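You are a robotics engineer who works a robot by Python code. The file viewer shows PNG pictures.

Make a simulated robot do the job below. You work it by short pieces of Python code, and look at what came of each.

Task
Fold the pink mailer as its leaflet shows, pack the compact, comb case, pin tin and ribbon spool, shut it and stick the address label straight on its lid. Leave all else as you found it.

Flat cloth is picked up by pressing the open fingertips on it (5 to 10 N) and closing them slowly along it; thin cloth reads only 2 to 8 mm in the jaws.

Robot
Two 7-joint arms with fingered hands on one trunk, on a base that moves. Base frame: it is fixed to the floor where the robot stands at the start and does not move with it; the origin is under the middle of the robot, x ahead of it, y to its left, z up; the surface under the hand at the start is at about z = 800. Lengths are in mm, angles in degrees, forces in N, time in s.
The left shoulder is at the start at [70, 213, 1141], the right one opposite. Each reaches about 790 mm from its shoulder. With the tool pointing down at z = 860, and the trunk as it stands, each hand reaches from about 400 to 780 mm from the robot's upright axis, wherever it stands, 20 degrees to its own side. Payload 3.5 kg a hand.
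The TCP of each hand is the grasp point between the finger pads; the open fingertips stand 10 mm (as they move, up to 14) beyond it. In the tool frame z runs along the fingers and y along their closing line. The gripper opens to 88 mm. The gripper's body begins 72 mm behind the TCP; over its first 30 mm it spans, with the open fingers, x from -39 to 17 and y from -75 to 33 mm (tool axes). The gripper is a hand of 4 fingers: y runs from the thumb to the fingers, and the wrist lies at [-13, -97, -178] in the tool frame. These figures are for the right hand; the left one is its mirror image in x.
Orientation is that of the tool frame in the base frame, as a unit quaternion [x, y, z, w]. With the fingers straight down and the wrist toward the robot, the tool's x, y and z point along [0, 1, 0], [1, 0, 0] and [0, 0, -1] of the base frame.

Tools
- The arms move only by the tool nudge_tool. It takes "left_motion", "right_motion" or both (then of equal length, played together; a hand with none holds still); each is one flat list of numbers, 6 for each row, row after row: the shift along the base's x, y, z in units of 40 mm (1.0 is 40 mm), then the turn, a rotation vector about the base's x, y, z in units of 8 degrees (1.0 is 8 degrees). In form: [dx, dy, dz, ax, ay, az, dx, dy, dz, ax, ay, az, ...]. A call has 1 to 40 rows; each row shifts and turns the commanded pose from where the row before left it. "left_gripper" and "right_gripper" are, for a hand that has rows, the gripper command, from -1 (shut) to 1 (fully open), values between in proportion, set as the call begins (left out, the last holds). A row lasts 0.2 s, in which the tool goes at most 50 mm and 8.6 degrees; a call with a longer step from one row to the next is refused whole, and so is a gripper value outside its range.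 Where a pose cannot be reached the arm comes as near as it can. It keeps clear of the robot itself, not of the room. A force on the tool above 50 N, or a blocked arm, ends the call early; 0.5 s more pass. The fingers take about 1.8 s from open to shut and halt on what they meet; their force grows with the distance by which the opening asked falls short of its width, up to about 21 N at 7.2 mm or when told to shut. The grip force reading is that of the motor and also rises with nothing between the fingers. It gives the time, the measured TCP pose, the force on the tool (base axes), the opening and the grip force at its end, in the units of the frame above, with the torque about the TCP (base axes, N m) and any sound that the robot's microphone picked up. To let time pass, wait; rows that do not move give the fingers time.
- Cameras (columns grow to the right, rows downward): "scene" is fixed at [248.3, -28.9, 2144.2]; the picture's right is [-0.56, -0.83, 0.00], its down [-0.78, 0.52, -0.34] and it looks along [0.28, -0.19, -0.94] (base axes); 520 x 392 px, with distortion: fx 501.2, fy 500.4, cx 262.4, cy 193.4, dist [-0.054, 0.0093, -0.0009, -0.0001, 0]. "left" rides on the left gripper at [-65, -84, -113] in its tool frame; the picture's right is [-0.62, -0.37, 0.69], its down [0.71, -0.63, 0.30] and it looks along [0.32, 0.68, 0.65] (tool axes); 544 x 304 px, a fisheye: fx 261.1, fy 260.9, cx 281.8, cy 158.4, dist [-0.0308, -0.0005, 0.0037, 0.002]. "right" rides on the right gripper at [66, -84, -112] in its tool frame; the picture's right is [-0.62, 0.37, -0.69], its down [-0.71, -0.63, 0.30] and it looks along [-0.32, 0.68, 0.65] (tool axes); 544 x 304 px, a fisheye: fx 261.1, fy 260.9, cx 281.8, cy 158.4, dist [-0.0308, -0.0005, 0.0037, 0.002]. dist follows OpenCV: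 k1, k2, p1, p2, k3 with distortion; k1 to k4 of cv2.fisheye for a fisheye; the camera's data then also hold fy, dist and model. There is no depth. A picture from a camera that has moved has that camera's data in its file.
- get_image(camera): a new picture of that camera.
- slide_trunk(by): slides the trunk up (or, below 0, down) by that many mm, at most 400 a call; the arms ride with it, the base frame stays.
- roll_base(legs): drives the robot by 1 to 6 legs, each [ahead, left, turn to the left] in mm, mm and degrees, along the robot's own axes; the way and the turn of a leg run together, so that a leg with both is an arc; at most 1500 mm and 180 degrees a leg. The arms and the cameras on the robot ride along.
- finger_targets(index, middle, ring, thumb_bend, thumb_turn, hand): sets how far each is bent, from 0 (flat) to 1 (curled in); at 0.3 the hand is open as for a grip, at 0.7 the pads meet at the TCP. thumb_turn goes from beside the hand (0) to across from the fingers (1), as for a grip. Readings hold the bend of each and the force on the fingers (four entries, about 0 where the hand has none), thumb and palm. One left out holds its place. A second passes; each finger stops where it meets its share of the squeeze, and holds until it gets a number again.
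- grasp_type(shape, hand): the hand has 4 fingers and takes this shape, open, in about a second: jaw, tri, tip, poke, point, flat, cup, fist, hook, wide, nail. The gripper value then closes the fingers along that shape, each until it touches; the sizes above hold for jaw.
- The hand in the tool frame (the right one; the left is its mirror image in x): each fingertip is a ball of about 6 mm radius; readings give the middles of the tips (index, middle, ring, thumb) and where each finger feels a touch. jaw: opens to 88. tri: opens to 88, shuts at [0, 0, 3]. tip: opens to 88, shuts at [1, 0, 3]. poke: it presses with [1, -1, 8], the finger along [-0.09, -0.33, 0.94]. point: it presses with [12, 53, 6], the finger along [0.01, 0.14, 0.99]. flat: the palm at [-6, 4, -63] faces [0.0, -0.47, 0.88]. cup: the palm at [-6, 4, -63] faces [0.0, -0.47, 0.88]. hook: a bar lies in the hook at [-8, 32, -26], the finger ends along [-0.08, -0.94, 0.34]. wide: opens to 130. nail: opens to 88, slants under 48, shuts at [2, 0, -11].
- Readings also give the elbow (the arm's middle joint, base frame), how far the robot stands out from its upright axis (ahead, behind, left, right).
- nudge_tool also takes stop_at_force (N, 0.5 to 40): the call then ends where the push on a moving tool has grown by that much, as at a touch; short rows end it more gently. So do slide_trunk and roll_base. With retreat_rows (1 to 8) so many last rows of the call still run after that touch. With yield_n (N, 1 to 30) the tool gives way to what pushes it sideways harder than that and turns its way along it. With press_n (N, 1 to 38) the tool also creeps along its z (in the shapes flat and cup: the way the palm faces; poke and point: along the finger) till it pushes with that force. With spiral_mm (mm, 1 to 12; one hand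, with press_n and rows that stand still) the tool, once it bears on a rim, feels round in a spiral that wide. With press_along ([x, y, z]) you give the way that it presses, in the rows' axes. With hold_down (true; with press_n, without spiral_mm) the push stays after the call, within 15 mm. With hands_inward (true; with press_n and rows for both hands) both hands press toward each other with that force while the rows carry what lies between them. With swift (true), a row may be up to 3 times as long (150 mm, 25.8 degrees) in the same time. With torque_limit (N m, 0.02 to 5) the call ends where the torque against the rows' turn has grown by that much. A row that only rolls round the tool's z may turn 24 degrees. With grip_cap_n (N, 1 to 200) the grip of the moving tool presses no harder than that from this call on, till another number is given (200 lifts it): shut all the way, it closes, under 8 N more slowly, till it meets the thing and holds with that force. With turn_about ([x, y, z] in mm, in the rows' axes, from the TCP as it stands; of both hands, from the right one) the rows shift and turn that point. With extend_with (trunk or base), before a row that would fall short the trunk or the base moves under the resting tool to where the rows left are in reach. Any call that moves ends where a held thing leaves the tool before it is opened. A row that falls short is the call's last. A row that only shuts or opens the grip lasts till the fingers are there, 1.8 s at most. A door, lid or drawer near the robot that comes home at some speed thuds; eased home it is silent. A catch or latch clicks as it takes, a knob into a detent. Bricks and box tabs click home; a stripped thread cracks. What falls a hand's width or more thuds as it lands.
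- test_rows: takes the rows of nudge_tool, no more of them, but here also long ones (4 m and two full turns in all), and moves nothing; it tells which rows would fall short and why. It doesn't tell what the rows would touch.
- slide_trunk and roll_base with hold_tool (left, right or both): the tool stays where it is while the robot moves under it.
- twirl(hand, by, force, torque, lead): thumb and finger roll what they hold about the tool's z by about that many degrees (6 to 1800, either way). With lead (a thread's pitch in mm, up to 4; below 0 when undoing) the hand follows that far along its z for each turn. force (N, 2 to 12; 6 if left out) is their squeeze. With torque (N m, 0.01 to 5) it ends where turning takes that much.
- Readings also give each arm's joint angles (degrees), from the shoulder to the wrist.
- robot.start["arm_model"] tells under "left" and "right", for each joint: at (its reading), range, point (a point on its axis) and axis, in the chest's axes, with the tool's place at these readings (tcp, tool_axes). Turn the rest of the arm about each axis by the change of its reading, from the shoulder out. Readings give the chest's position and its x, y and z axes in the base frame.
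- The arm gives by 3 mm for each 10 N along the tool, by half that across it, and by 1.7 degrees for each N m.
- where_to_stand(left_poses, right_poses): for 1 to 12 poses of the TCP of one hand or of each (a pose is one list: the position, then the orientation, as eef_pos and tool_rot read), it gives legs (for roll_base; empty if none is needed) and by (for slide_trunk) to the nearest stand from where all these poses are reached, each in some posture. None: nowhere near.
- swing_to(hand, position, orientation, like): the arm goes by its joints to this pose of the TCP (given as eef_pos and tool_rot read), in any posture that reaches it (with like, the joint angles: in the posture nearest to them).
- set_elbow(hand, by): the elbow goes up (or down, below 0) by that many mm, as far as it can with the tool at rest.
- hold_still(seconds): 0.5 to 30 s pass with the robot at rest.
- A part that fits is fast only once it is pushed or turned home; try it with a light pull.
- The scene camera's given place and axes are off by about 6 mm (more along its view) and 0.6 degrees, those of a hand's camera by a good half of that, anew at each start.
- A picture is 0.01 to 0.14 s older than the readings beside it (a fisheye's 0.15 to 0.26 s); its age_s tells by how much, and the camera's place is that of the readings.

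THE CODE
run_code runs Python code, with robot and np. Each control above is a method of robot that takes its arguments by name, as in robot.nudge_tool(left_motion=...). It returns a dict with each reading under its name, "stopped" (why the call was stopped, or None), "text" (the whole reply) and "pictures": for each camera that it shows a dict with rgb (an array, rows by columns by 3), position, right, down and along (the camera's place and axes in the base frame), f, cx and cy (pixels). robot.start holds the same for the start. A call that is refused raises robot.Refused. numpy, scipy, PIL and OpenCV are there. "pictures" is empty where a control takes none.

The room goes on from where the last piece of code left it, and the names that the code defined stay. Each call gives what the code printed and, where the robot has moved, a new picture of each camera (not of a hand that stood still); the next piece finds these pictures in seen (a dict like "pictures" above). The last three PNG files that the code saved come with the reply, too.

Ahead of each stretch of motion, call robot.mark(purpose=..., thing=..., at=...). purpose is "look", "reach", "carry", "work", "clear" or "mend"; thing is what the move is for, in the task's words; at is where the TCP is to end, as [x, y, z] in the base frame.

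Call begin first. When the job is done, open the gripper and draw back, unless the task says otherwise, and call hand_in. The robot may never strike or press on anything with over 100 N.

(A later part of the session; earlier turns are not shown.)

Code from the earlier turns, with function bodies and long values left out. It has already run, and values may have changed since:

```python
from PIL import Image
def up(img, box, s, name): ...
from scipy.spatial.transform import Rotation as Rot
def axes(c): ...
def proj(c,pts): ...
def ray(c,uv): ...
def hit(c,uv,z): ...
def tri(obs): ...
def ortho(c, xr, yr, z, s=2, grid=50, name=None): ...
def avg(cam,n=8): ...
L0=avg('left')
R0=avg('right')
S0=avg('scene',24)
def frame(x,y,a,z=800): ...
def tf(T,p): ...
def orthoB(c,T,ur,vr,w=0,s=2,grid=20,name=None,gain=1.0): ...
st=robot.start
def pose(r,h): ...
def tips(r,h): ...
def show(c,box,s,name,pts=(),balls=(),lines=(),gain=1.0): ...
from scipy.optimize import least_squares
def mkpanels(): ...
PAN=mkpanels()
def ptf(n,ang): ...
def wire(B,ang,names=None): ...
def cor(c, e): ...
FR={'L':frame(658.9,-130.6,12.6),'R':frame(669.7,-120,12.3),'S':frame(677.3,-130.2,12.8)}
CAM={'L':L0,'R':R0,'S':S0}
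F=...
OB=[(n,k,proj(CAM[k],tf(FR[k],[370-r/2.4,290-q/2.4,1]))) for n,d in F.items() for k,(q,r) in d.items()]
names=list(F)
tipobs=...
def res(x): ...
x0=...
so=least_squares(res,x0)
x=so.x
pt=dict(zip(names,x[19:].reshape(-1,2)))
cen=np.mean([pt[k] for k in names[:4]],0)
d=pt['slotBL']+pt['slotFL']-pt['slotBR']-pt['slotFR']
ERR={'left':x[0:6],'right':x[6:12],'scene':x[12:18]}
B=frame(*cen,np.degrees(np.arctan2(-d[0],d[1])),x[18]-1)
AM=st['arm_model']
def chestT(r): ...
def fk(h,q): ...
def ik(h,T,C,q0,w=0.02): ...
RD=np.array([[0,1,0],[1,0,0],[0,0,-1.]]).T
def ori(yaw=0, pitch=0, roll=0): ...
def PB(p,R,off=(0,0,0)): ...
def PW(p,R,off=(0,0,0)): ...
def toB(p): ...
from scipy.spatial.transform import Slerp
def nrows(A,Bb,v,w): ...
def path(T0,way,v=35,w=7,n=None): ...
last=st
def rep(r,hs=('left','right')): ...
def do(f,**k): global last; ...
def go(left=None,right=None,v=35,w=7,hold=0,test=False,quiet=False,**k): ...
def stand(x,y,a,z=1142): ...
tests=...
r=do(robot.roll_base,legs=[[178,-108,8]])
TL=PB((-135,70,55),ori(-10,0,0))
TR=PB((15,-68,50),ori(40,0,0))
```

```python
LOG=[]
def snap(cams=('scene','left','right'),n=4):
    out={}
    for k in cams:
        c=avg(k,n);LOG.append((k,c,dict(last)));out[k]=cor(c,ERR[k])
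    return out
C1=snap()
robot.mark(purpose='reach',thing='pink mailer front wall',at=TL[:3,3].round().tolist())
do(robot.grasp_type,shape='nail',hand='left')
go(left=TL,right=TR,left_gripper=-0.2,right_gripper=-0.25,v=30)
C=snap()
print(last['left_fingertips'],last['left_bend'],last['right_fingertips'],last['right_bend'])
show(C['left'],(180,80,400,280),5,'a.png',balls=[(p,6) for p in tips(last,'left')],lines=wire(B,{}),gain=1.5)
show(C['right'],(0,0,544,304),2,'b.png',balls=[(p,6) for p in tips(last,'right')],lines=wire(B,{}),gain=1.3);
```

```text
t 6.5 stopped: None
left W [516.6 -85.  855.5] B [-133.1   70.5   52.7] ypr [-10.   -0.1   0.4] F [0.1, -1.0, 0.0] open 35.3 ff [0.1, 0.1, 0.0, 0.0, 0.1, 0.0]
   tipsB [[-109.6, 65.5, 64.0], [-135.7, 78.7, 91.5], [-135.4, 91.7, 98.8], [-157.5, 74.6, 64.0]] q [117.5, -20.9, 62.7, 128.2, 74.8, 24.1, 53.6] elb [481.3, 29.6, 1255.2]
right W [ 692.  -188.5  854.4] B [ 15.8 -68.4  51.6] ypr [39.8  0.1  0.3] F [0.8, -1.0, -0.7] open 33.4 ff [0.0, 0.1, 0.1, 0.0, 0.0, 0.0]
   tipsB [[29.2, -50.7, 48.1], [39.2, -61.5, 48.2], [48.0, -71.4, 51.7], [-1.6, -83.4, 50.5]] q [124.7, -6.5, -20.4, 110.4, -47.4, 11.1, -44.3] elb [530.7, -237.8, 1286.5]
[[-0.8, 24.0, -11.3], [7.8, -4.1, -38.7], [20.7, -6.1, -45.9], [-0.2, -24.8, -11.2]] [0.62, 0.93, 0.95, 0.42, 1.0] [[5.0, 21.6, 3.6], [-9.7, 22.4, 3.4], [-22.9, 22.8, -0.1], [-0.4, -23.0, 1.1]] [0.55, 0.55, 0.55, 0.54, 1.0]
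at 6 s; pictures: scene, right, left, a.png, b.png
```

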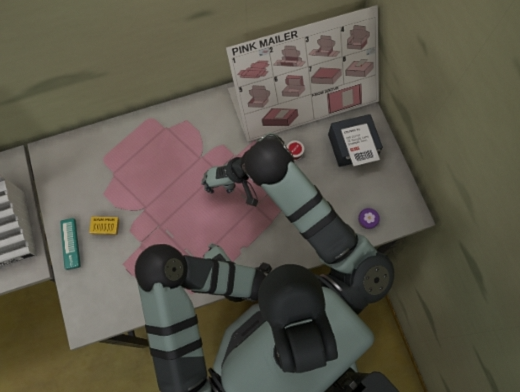

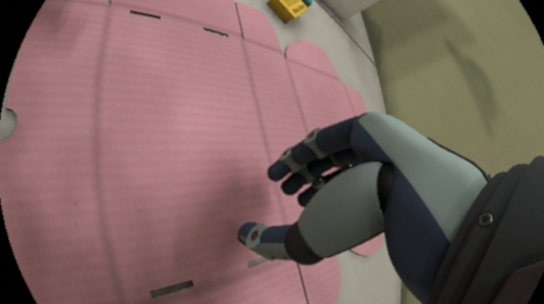

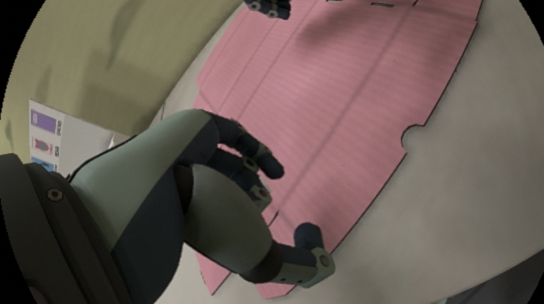

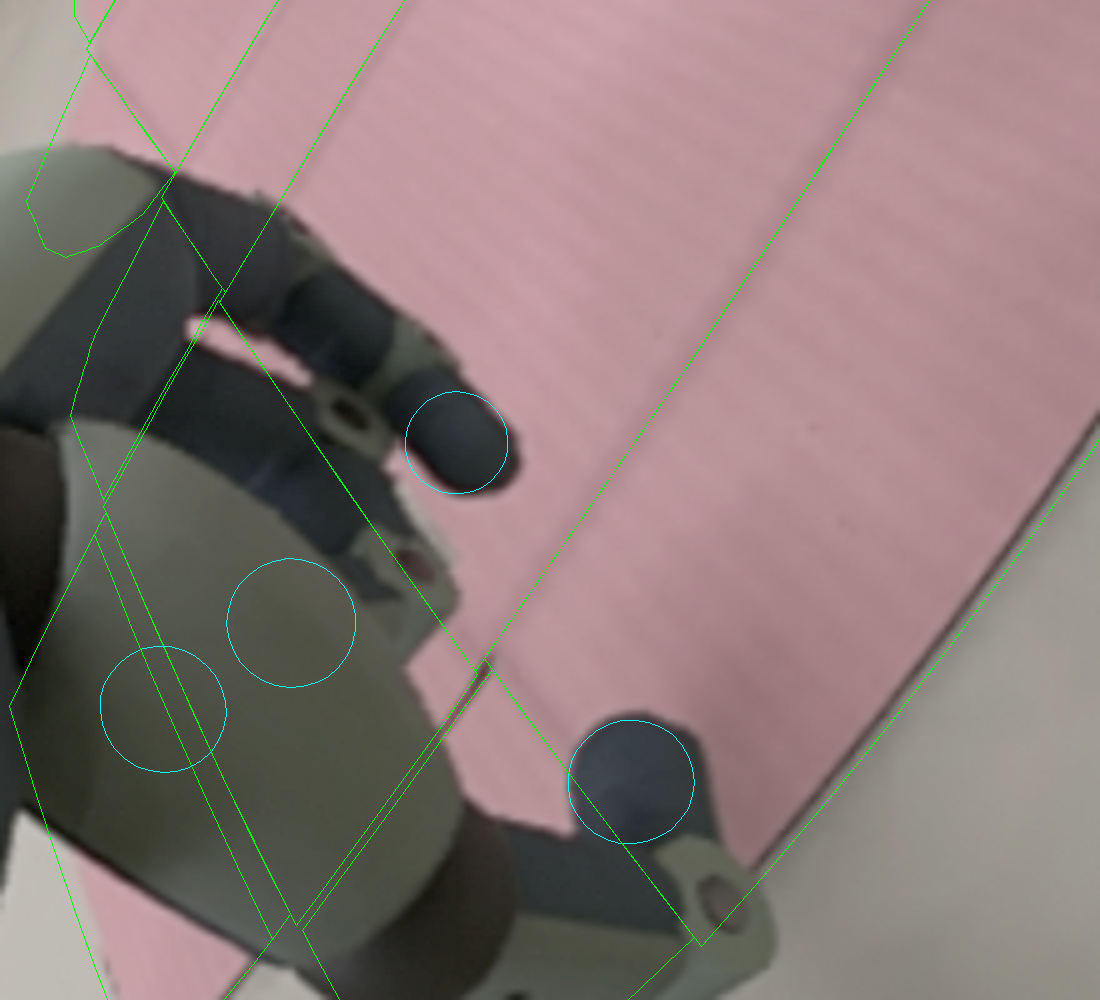

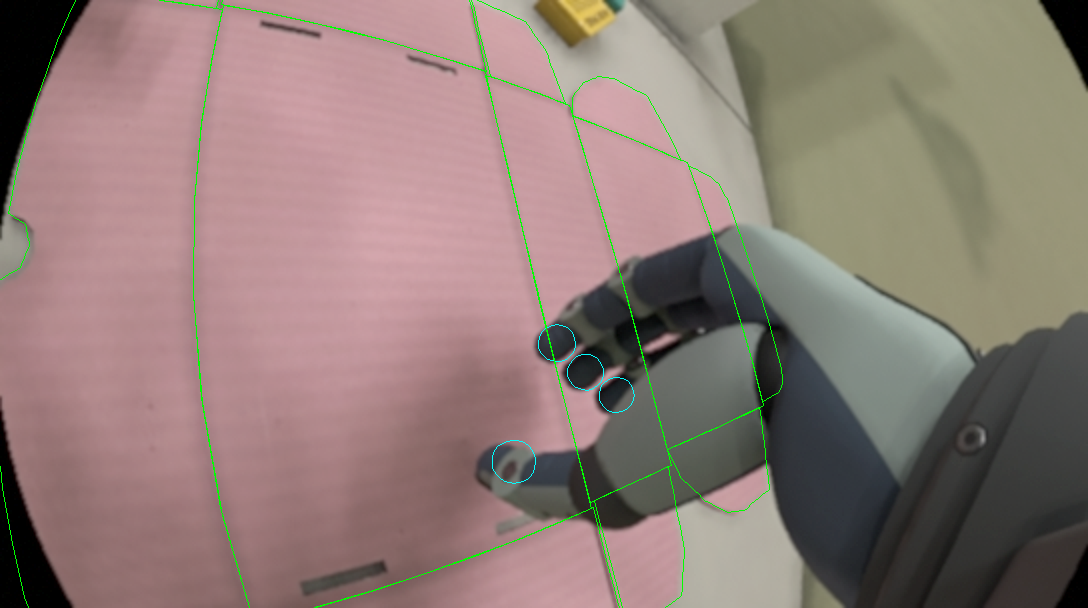

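```python
def inTool(c,uv,T,x):
    Ti=np.linalg.inv(T);o=tf(Ti,c['position']);v=Ti[:3,:3]@ray(c,uv);return (o+v*(x-o[0])/v[0]).round(1)
T=pose(last,'left');c=C['left']
px=lambda a,b:((a+.5)/5-.5+180,(b+.5)/5-.5+80)
for n,p,xx in[('thumbDIP',(722,903),-6.5),('thumb tip',(640,770),0),('thumb IP',(480,900),0),('idx tip',(470,450),-1),('idx DIP',(425,345),-8),('idx PIP',(290,220),-10),('mid PIP',(350,412),1),('mid DIP',(415,568),2)]:
    print(n,inTool(c,px(*p),T,xx))
T0=pose(st,'left');c0=cor(L0,ERR['left']);px0=lambda a,b:((a+.5)/5-.5+190,(b+.5)/5-.5+90)
for n,p,xx in[('thumbDIP',(712,855),-6.5),('thumb tip',(787,952),0),('nail a',(838,990),-4),('nail b',(780,1020),4),('thumb IP',(450,790),0),('idx PIP',(320,195),-12),('idx DIP',(408,228),-11)]:
    print(n,inTool(c0,px0(*p),T0,xx))
show(C['left'],(230,130,360,304),7,'a.png',gain=2.0)
show(C['left'],(0,70,150,200),7,'b.png',gain=1.3)
show(C['right'],(220,150,330,270),8,'c.png',gain=2.0);
```

```text
thumbDIP [ -6.5 -43.4 -18.1]
thumb tip [  0.  -22.9  -8.3]
thumb IP [  0.  -39.2 -38.3]
idx tip [-1.  23.1 -9.6]
idx DIP [ -8.   29.7 -19.6]
idx PIP [-10.   41.5 -36.9]
mid PIP [  1.   24.9 -25.8]
mid DIP [  2.    1.8 -25.2]
thumbDIP [ -6.5 -43.  -13.3]
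thumb tip [  0.  -50.4   2.2]
nail a [ -4.  -57.2  -0.5]
nail b [  4.  -55.9   1.7]
thumb IP [  0.  -32.6 -34.1]
idx PIP [-12.   40.4 -28.1]
idx DIP [-11.   46.2 -10.4]
at 6 s; pictures: a.png, b.png, c.png
```

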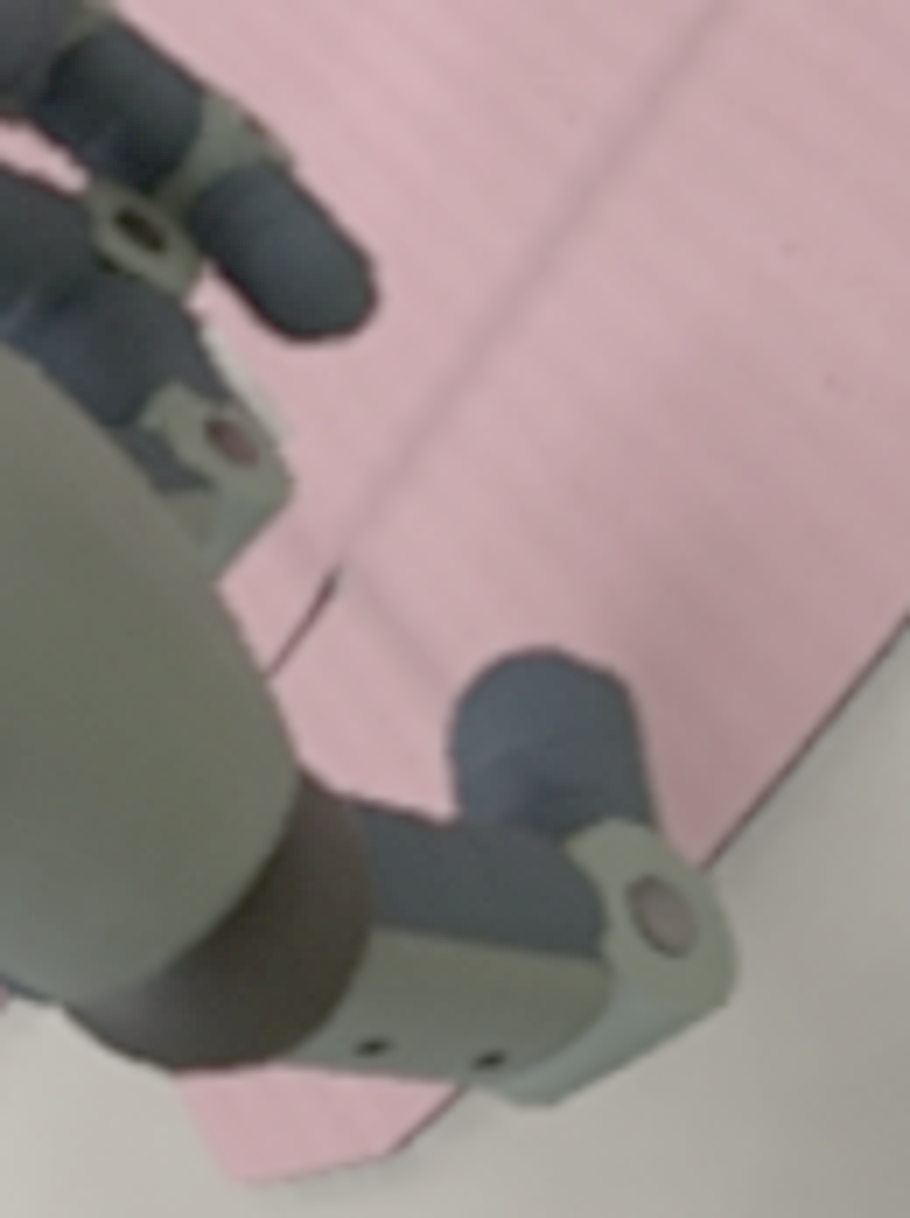

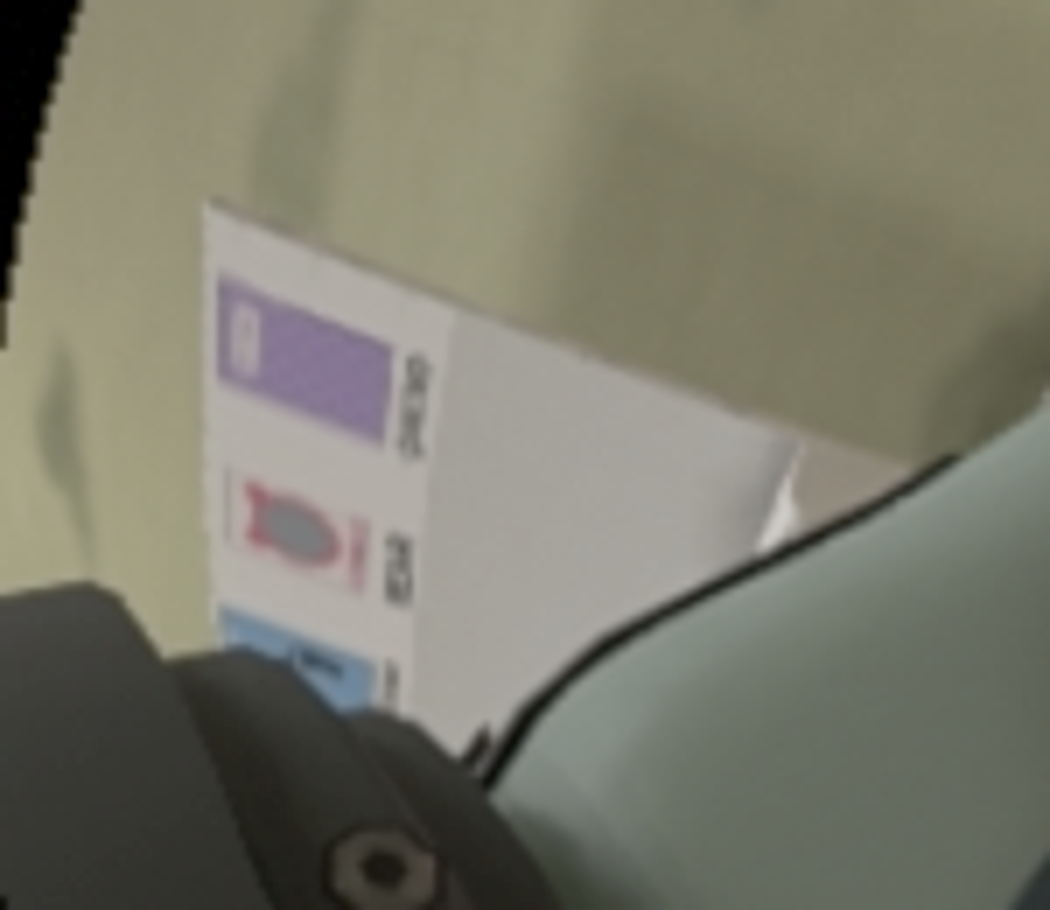

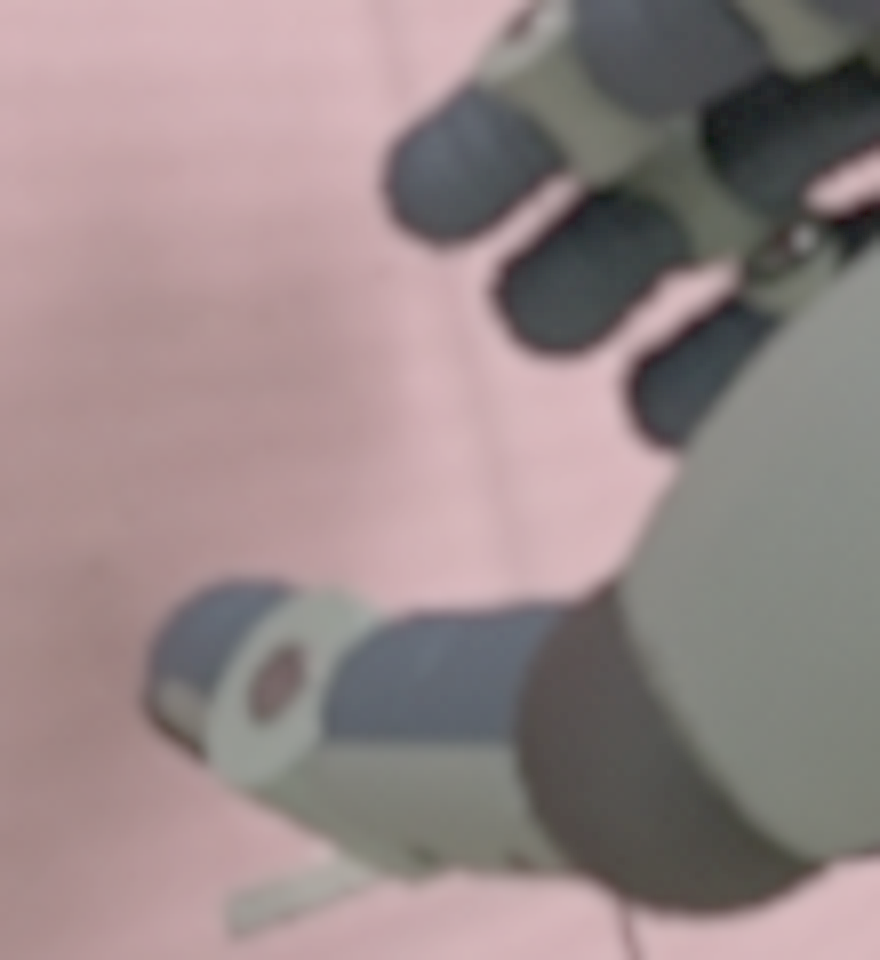

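```python
TH=np.array([0,-24.8,-11.2])  # thumb tip in the nail shape
robot.mark(purpose='work',thing='pink mailer base (hold down)',at=tf(B,[15,-68,10]).round().tolist())
go(left=PB((-158,72,16),ori(-10,6,0),TH),right=PB((15,-68,16),ori(40,-3,0)),v=20)
r=do(robot.nudge_tool,right_motion=[0]*6*6,press_n=14,hold_down=True);rep(r,['right']);print(r['text'])
```

```text
t 7.7 stopped: None
left W [516.  -86.3 836. ] B [-133.9   69.4   33.2] ypr [-10.1   2.6  -0.1] F [-0.6, 0.2, -0.1] open 35.3 ff [0.0, 0.1, 0.1, 0.0, 0.0, 0.0]
   tipsB [[-111.0, 64.5, 45.6], [-138.3, 78.1, 71.7], [-138.3, 91.3, 78.8], [-158.8, 73.7, 43.3]] q [108.8, -22.6, 60.9, 125.9, 83.0, 30.6, 57.2] elb [492.6, 21.8, 1213.3]
right W [ 689.  -187.8  827.6] B [ 13.1 -67.1  24.8] ypr [40.3 -2.1  0.1] F [-0.5, 0.6, -0.2] open 33.4 ff [0.0, 0.1, 0.0, 0.0, 0.0, 0.1]
   tipsB [[26.2, -49.4, 20.5], [36.3, -60.1, 20.6], [45.2, -69.8, 24.0], [-4.2, -82.3, 24.6]] q [120.4, -7.6, -19.4, 107.6, -44.8, 12.1, -43.2] elb [538.2, -229.0, 1266.0]
  > left hand out of reach, approached as far as the arm can: row 2 (row 2: the arm would meet the robot's body; short by 11.0 mm and 2.0 degrees)
t 9.4 stopped: None
right W [ 690.9 -185.3  812. ] B [ 15.5 -65.1   9.2] ypr [40.3 -1.1 -0.1] F [-0.6, 1.0, 14.1] open 34.1 ff [11.0, 2.7, 0.1, 0.0, 0.1, 0.1]
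   tipsB [[28.8, -47.7, 6.0], [37.5, -57.6, 5.6], [47.7, -67.8, 9.0], [-2.7, -80.8, 7.4]] q [117.2, -6.5, -19.0, 105.6, -44.9, 13.9, -44.2] elb [551.0, -235.9, 1252.1]
  > left_mean force: [0.1, -0.12, 0.15]
  > right_mean force: [0.02, 0.09, 7.26]
  > right_touch: [[7.9, 22.2, 8.9], [-7.9, 19.4, 9.2], -, -]
clock: 9.4
left_eef_pos: [516.2, -85.8, 837.2]
left_tool_rot: [0.691, 0.722, 0.015, 0.015]
left_ft_force: [0.0, 0.3, -0.1]
left_mean force: [0.1, -0.12, 0.15]
left_moment: [-0.02, 0.0, -0.01]
left_gripper_width: 35.3
left_grip_force: 0.1
left_shape: nail
left_bend: [0.62, 0.93, 0.95, 0.42, 1.0]
left_finger forces: [0.1, 0.0, 0.0, 0.0, 0.0, 0.0]
left_fingertips: [[-0.8, 24.0, -11.3], [7.8, -4.1, -38.7], [20.7, -6.1, -45.9], [-0.2, -24.8, -11.2]]
left_joint angles: [108.7, -22.5, 60.8, 125.5, 82.8, 30.6, 56.8]
left_elbow: [491.9, 26.1, 1213.4]
right_eef_pos: [690.9, -185.3, 812.0]
right_tool_rot: [0.319, 0.948, -0.009, -0.002]
right_ft_force: [-0.6, 1.0, 14.1]
right_mean force: [0.02, 0.09, 7.26]
right_still pressing with: 14
right_moment: [0.27, -0.13, 0.01]
right_gripper_width: 34.1
right_grip_force: 0.0
right_shape: jaw
right_bend: [0.57, 0.56, 0.55, 0.54, 1.0]
right_finger forces: [11.0, 2.7, 0.1, 0.0, 0.1, 0.1]
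right_fingertips: [[4.6, 21.5, 2.8], [-8.6, 21.7, 3.3], [-22.9, 22.8, -0.1], [-0.2, -24.0, 2.3]]
right_touch: [[7.9, 22.2, 8.9], [-7.9, 19.4, 9.2], -, -]
right_joint angles: [117.2, -6.5, -19.0, 105.6, -44.9, 13.9, -44.2]
right_elbow: [551.0, -235.9, 1252.1]
right joints allow a turn about the tool's z of: [40.0, -170.0]
trunk travel left (down, up): [-704.0, 136.0]
robot x, y, heading: [180.2, -91.0, 7.7]
stands out: [548.0, 265.0, 282.0, 312.0]
chest position: [184.3, -93.7, 1145.1]
chest axes: [[0.991, 0.1341, -0.0013], [-0.1341, 0.991, 0.0005], [0.0014, -0.0003, 1.0]]
at 9 s; pictures: scene, right, left
```

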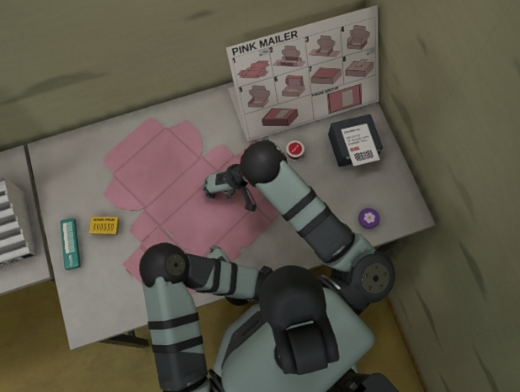

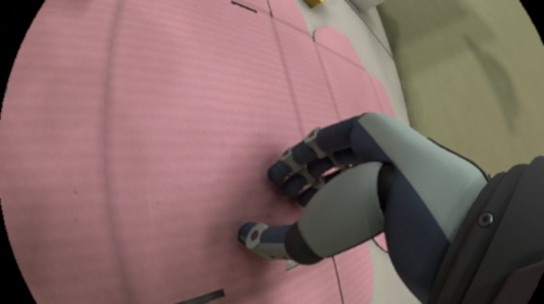

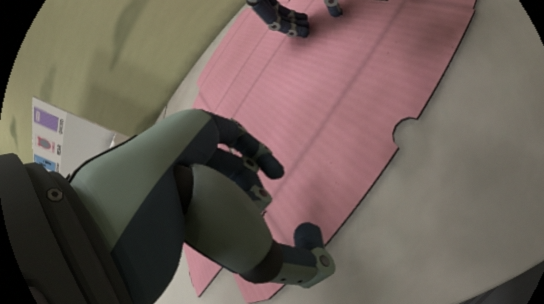

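```python
B[2,3]=802.3
for yaw,v,pi in[(-10,72,6),(-10,95,6),(-25,90,6),(-35,90,5)]:
    print(yaw,v,pi);go(left=PB((-158,v,5),ori(yaw,pi,0),TH),v=10,test=True)
C0=chestT(last)
def manifold(h,T,q0,C0,vals,j=2):
    lo,hi=np.array(AM[h]['range']).T;G=np.linalg.inv(C0)@T;q=np.array(q0,float)
    for a in vals:
        def f(q):
            E,_=fk(h,q);return np.r_[E[:3,3]-G[:3,3],5*np.degrees(Rot.from_matrix(E[:3,:3]@G[:3,:3].T).as_rotvec()),q[j]-a]
        s=least_squares(f,q);q=s.x;p=tf(C0,fk(h,q)[1])
        print(q.round(),np.linalg.norm(s.fun).round(1),'elb',p[3].round(),'j5',p[4].round(),'wr',p[5].round())
manifold('left',pose(last,'left'),last['left_joint angles'],C0,[60,45,30,15,0,-15,-30,-45])
```

```text
-10 72 6
4 left hand would fall short: row 1, 2, 3, 4 (row 1: the arm would meet the robot's body; short by 8.0 mm and 1.0 degrees; another posture of the arm reaches the last pose; with extend_with the robot looks for a place from which the rows are in reach)
left fingertips at the last pose, as now bent (base frame): [[538.0, -88.0, 813.0], [507.0, -80.0, 838.0], [503.0, -67.0, 845.0], [490.0, -89.0, 808.0]]
-10 95 6
5 left hand would fall short: row 1, 2, 3, 4, 5 (row 1: the arm would meet the robot's body; short by 7.0 mm and 1.0 degrees; another posture of the arm reaches the last pose; with extend_with the robot looks for a place from which the rows are in reach)
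left fingertips at the last pose, as now bent (base frame): [[533.0, -65.0, 813.0], [502.0, -58.0, 838.0], [498.0, -45.0, 845.0], [485.0, -66.0, 808.0]]
-25 90 6
4 every row is in reach
left fingertips at the last pose, as now bent (base frame): [[533.0, -83.0, 813.0], [504.0, -68.0, 838.0], [505.0, -54.0, 845.0], [486.0, -72.0, 808.0]]
-35 90 5
4 every row is in reach
left fingertips at the last pose, as now bent (base frame): [[530.0, -91.0, 813.0], [505.0, -71.0, 838.0], [508.0, -58.0, 845.0], [486.0, -72.0, 808.0]]
[110. -23.  60. 125.  80.  30.  55.] 0.0 elb [ 490.   26. 1220.] j5 [ 389. -109. 1072.] wr [ 411.  -78. 1011.]
[147. -47.  49. 127.  35.  21.  66.] 4.1 elb [ 368.  -84. 1292.] j5 [ 379. -102. 1069.] wr [ 413.  -77. 1010.]
[148. -48.  47. 127.  32.  22.  65.] 18.3 elb [ 365.  -87. 1291.] j5 [ 385.  -99. 1068.] wr [ 417.  -74. 1009.]
[149. -48.  45. 127.  29.  22.  64.] 32.4 elb [ 363.  -89. 1290.] j5 [ 390.  -95. 1068.] wr [ 421.  -70. 1008.]
[150. -49.  43. 127.  25.  23.  63.] 46.4 elb [ 360.  -92. 1288.] j5 [ 396.  -92. 1067.] wr [ 426.  -66. 1007.]
[151. -51.  41. 127.  21.  24.  62.] 60.4 elb [ 357.  -95. 1286.] j5 [ 402.  -87. 1067.] wr [ 431.  -62. 1006.]
[152. -52.  39. 126.  16.  24.  61.] 74.3 elb [ 353. -100. 1283.] j5 [ 409.  -82. 1067.] wr [ 437.  -57. 1005.]
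[153. -54.  35. 126.  11.  25.  60.] 88.0 elb [ 348. -105. 1278.] j5 [ 417.  -76. 1067.] wr [ 443.  -51. 1005.]
at 9 s; pictures: scene
```

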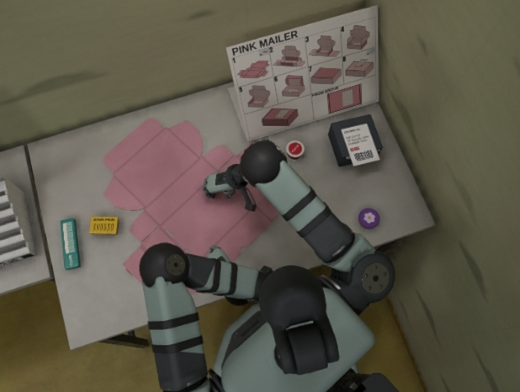

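```python
robot.mark(purpose='work',thing='pink mailer front wall',at=PB((-132,88,6),ori(-25,6,0),TH)[:3,3].round().tolist())
go(left=PB((-158,90,10),ori(-25,6,0),TH),v=15)
r=do(robot.nudge_tool,left_motion=[0]*6*4,press_n=2.5);rep(r,['left'])
def stepB(d,n): return np.tile(np.r_[B[:3,:3]@np.array(d,float)/40/n,0,0,0],n).round(5).tolist()
r=do(robot.nudge_tool,left_motion=stepB((20,0,0),7),press_n=2.5);rep(r)
C=snap(('left','right'))
show(C['left'],(200,60,460,304),4,'a.png',lines=wire(B,{}),gain=1.5);
```

```text
t 10.4 stopped: None
left W [510.9 -77.9 804.9] B [-137.1   78.7    2.6] ypr [-24.8   6.3   0.1] F [0.0, 0.0, -0.2] open 35.3 ff [0.1, 0.1, 0.1, 0.0, 0.0, 0.0]
   tipsB [[-116.9, 68.5, 16.5], [-141.4, 89.2, 40.6], [-138.5, 102.1, 47.6], [-160.7, 89.4, 11.0]] q [103.9, -22.4, 49.9, 128.1, 76.5, 49.5, 47.3] elb [499.9, 28.8, 1188.8]
  > right_touch: [[8.3, 22.3, 10.1], [-7.5, 21.5, 9.8], -, -]
t 11.5 stopped: None
left W [511.5 -76.5 801.4] B [-136.2   79.9   -0.9] ypr [-24.8   6.2   0.2] F [-1.0, -0.8, 0.0] open 35.3 ff [0.1, 0.0, 0.0, 0.1, 0.0, 0.0]
   tipsB [[-116.0, 69.7, 12.9], [-140.5, 90.4, 37.2], [-137.6, 103.2, 44.1], [-159.8, 90.6, 7.6]] q [103.5, -22.6, 49.5, 127.7, 76.3, 49.7, 47.3] elb [500.2, 29.2, 1186.8]
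  > left_mean force: [0.18, 0.18, -0.34]
  > right_mean force: [-1.54, -1.86, 14.09]
  > right_touch: [[8.2, 24.1, 9.9], [-5.4, 21.5, 10.3], -, -]
t 13.4 stopped: None
left W [530.4 -74.7 798.8] B [-117.4   77.6   -3.5] ypr [-24.8   5.9   0.1] F [-5.1, 0.8, 0.9] open 36.6 ff [0.0, 0.1, 0.0, 0.1, 4.7, 0.1]
   tipsB [[-97.1, 67.3, 10.2], [-121.4, 88.0, 34.6], [-118.5, 100.8, 41.6], [-142.1, 87.5, 5.7]] q [103.8, -17.5, 48.6, 125.1, 68.4, 50.6, 35.7] elb [506.2, 52.0, 1189.7]
right W [ 690.5 -187.1  814. ] B [ 14.7 -66.7  11.7] ypr [40.2 -1.  -0.2] F [-0.2, -1.4, 15.0] open 34.2 ff [12.3, 2.0, 0.1, 0.0, 0.1, 0.0]
   tipsB [[29.7, -47.4, 8.0], [38.3, -58.4, 7.5], [46.9, -69.5, 11.5], [-3.6, -81.4, 10.1]] q [117.2, -6.4, -19.0, 105.6, -44.9, 13.9, -44.2] elb [549.0, -237.5, 1251.7]
  > left_touch: [-, -, -, [1.1, -21.6, -5.3]]
  > right_touch: [[8.4, 26.0, 9.2], [-5.5, 21.5, 10.0], -, -]
at 13 s; pictures: scene, left, a.png
```

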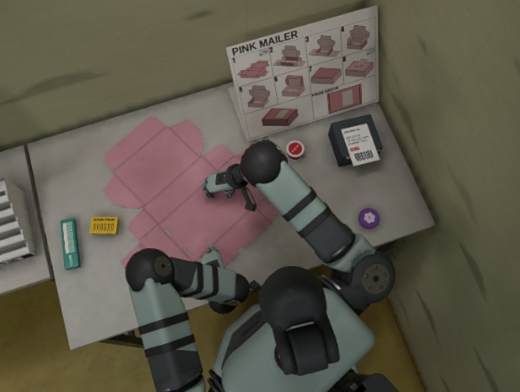

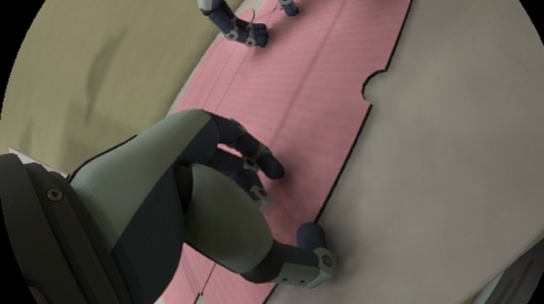

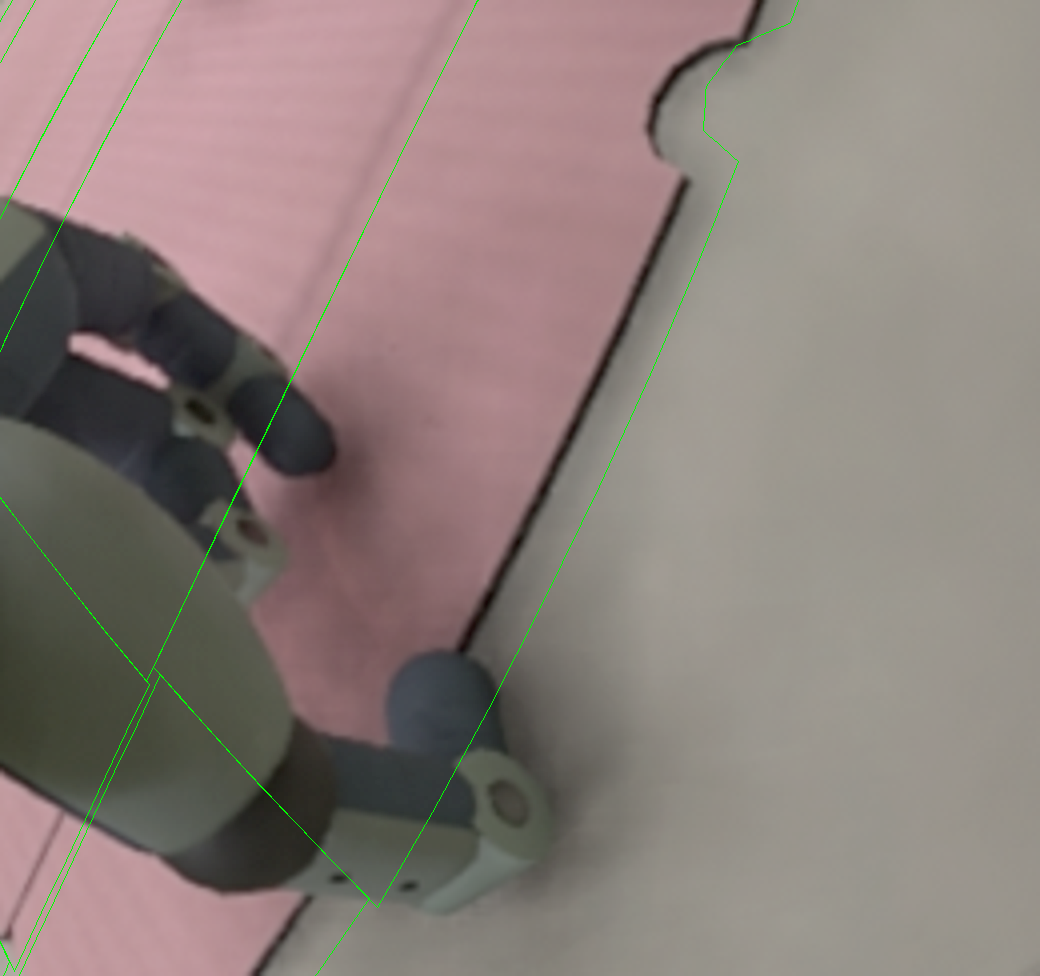

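```python
C=snap()
r=do(robot.hold_still,seconds=0.5);rep(r)
show(C['right'],(0,0,400,304),3,'a.png',lines=wire(B,{}),gain=1.3)
show(C['scene'],(90,110,300,310),5,'b.png',lines=wire(B,{}),gain=1.3)
show(C['left'],(260,190,360,304),9,'c.png',gain=1.8);
```

```text
t 13.9 stopped: None
left W [530.4 -74.6 798.7] B [-117.3   77.7   -3.6] ypr [-24.8   5.9   0.1] F [-4.3, 0.1, 1.2] open 36.6 ff [0.1, 0.0, 0.0, 0.1, 5.3, 0.0]
   tipsB [[-97.1, 67.4, 10.1], [-121.4, 88.1, 34.5], [-118.4, 100.9, 41.5], [-140.7, 87.2, 5.3]] q [103.8, -17.5, 48.6, 125.1, 68.4, 50.6, 35.8] elb [506.2, 52.0, 1189.7]
right W [ 690.8 -186.6  814.1] B [ 15.1 -66.3  11.8] ypr [40.2 -1.  -0.2] F [0.7, 0.1, 13.7] open 33.3 ff [7.9, 6.0, 0.0, 0.0, 0.0, 0.1]
   tipsB [[30.1, -47.0, 8.1], [38.7, -58.0, 7.6], [47.3, -69.1, 11.6], [-3.2, -81.0, 10.2]] q [117.2, -6.4, -19.0, 105.6, -44.9, 14.0, -44.2] elb [549.4, -235.8, 1254.4]
  > left_mean force: [-4.74, 0.46, 0.66]
  > left_touch: [-, -, -, [1.0, -22.0, -5.3]]
  > right_mean force: [1.06, -1.09, 15.03]
  > right_touch: [[8.1, 25.2, 10.3], [-7.0, 22.0, 9.7], -, -]
at 14 s; pictures: scene, a.png, b.png, c.png
```

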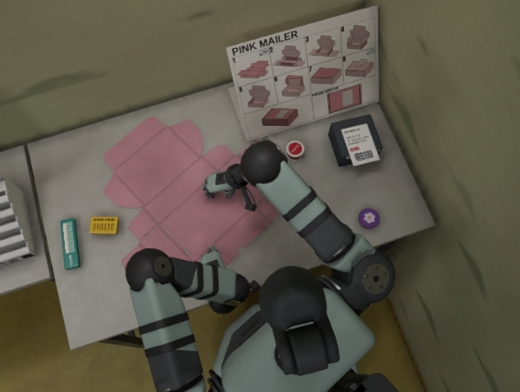

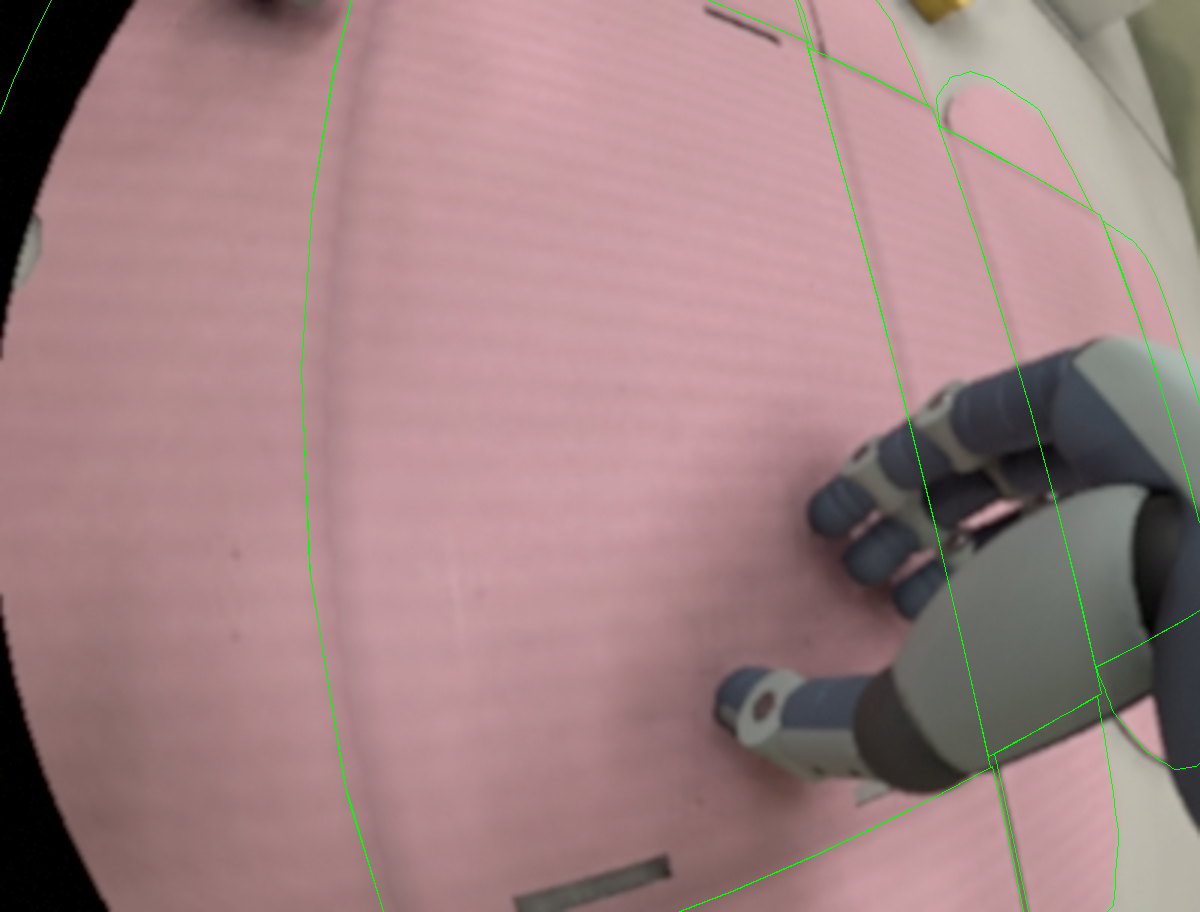

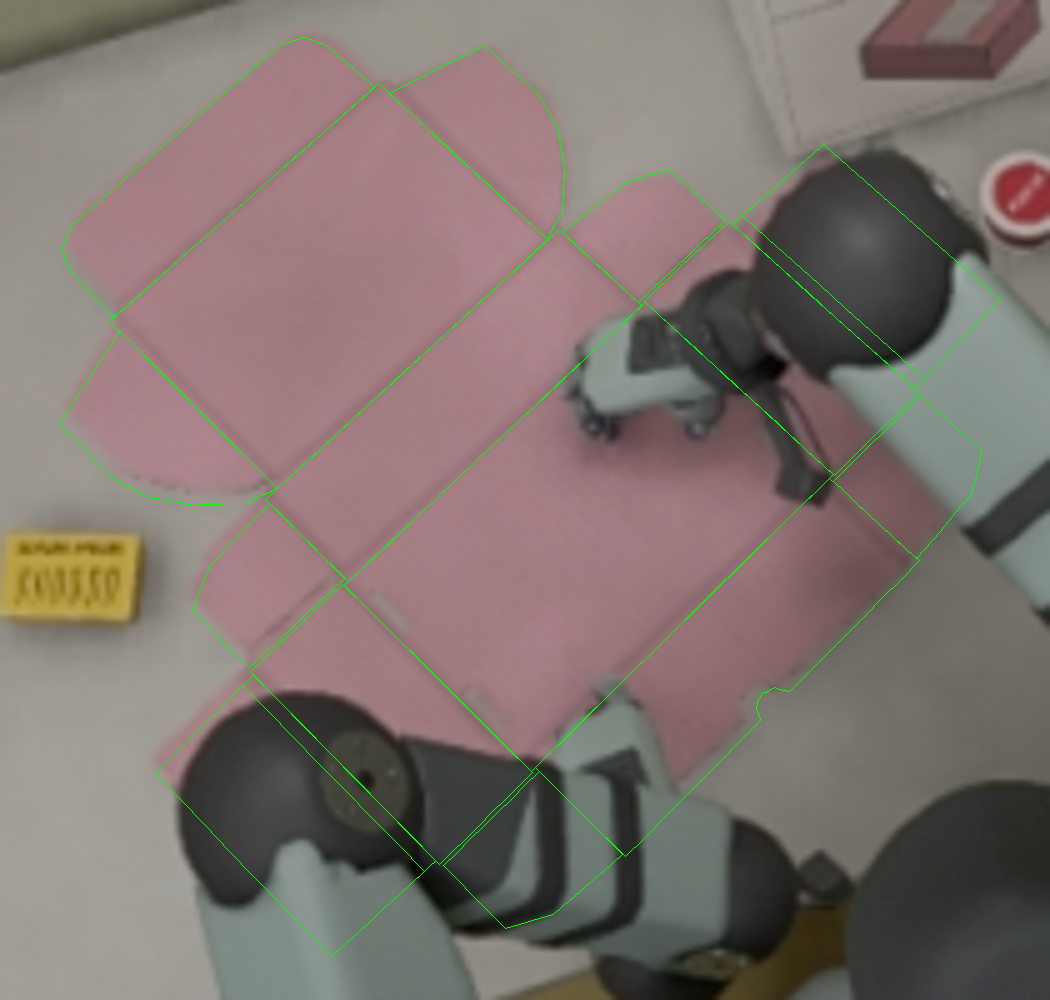

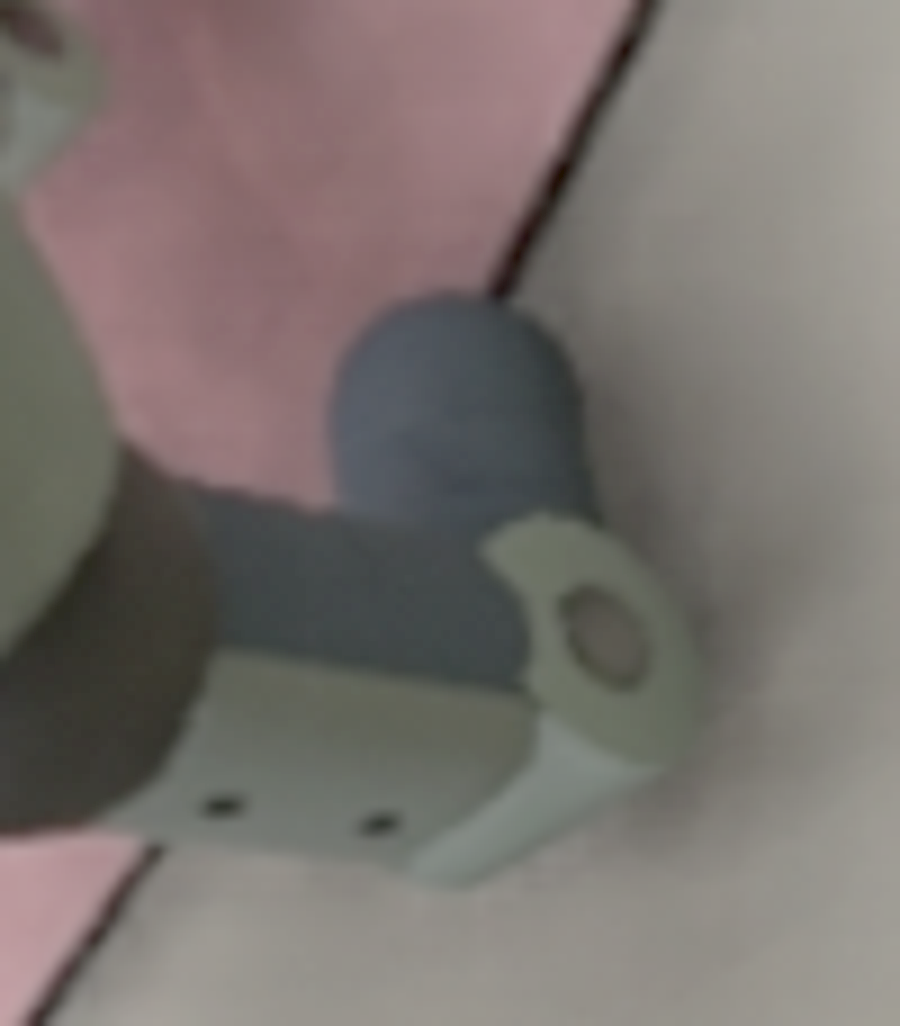

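```python
def rowsB(P):
    d=np.diff(np.array(P,float),axis=0)@B[:3,:3].T/40
    return np.c_[d,np.zeros_like(d)].ravel().round(5).tolist()
th=np.radians([0,1.5,3.5,6,9,13,17,21,25])
P=np.c_[-67*np.cos(th),0*th,67*np.sin(th)]
r=do(robot.nudge_tool,left_motion=rowsB(P),press_n=4,press_along=B[:3,0].tolist());rep(r)
C=snap(('left','right'))
show(C['left'],(200,0,500,304),3,'a.png',lines=wire(B,{'front':25}),gain=1.5);
```

```text
t 15.9 stopped: None
left W [542.3 -72.  825.8] B [-105.2   77.7   23.5] ypr [-24.7   6.1   0.2] F [-0.4, 0.3, -1.1] open 35.2 ff [0.0, 0.0, 0.0, 0.0, 0.0, 0.1]
   tipsB [[-84.9, 67.4, 37.3], [-109.4, 88.0, 61.6], [-106.5, 100.9, 68.6], [-127.2, 87.9, 33.2]] q [109.0, -13.7, 52.2, 127.7, 67.0, 47.1, 32.5] elb [505.7, 71.5, 1220.0]
right W [ 691.7 -185.1  812.6] B [ 16.3 -65.   10.3] ypr [40.2 -0.9 -0.1] F [2.1, 1.4, 13.1] open 34.1 ff [13.4, 0.0, 0.1, 0.0, 0.0, 0.0]
   tipsB [[31.1, -46.5, 6.8], [39.3, -57.1, 6.4], [48.5, -67.8, 10.1], [-2.0, -79.7, 8.7]] q [117.3, -6.4, -18.9, 105.6, -44.9, 14.1, -44.2] elb [549.4, -235.8, 1254.4]
  > right_touch: [[8.1, 24.4, 9.7], -, -, -]
at 16 s; pictures: scene, left, a.png
```

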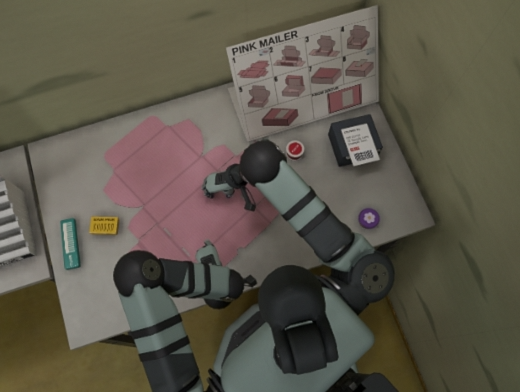

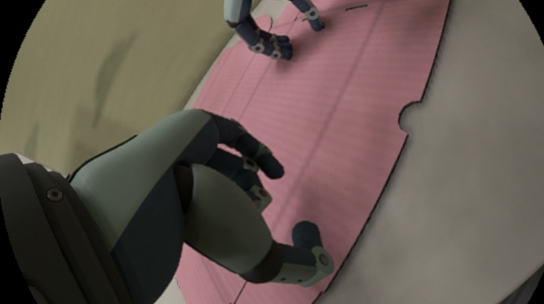

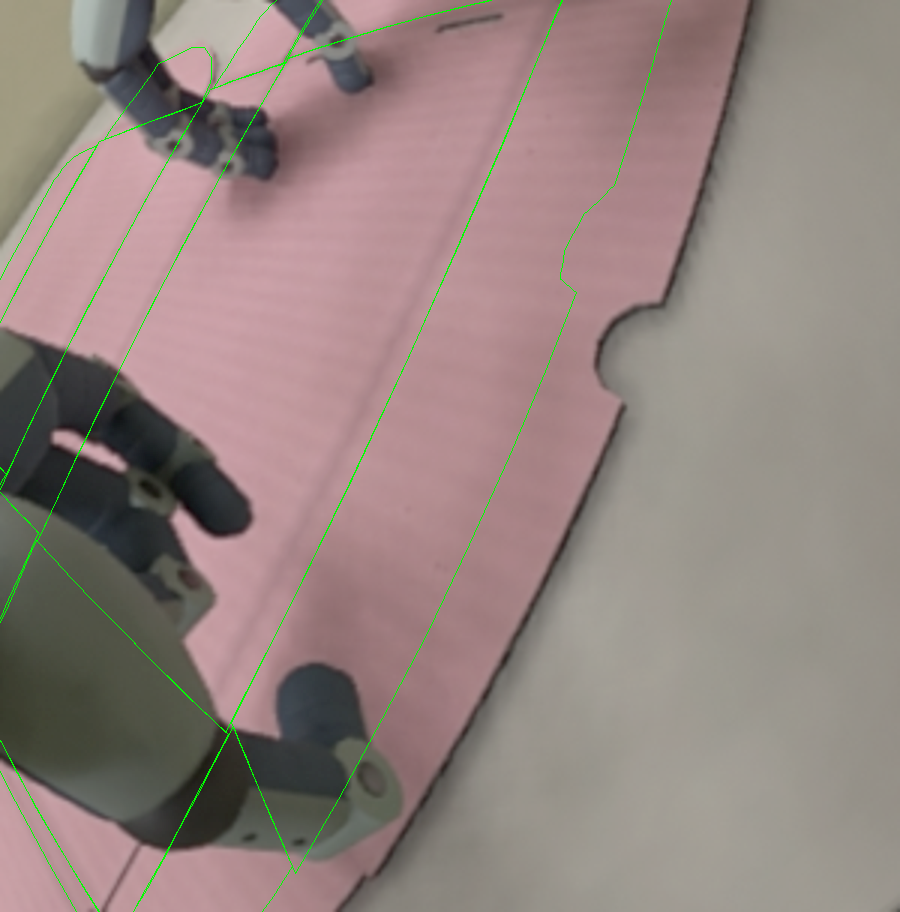

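```python
a=show(L0,(315,250,375,304),12,None,gain=2.0);b=show(R0,(205,240,265,294),12,None,gain=2.0)
Image.fromarray(np.hstack([a,b])).save('a.png')
Cl=snap(('left',),12)['left']
a=show(Cl,(215,0,335,70),10,'b.png',gain=2.0)
Cr=snap(('right',),12)['right']
ol=orthoB(Cl,B,(-160,20),(-130,140),1,4,grid=10,name='c.png',gain=1.2)
```

```text
at 16 s; pictures: a.png, b.png, c.png
```

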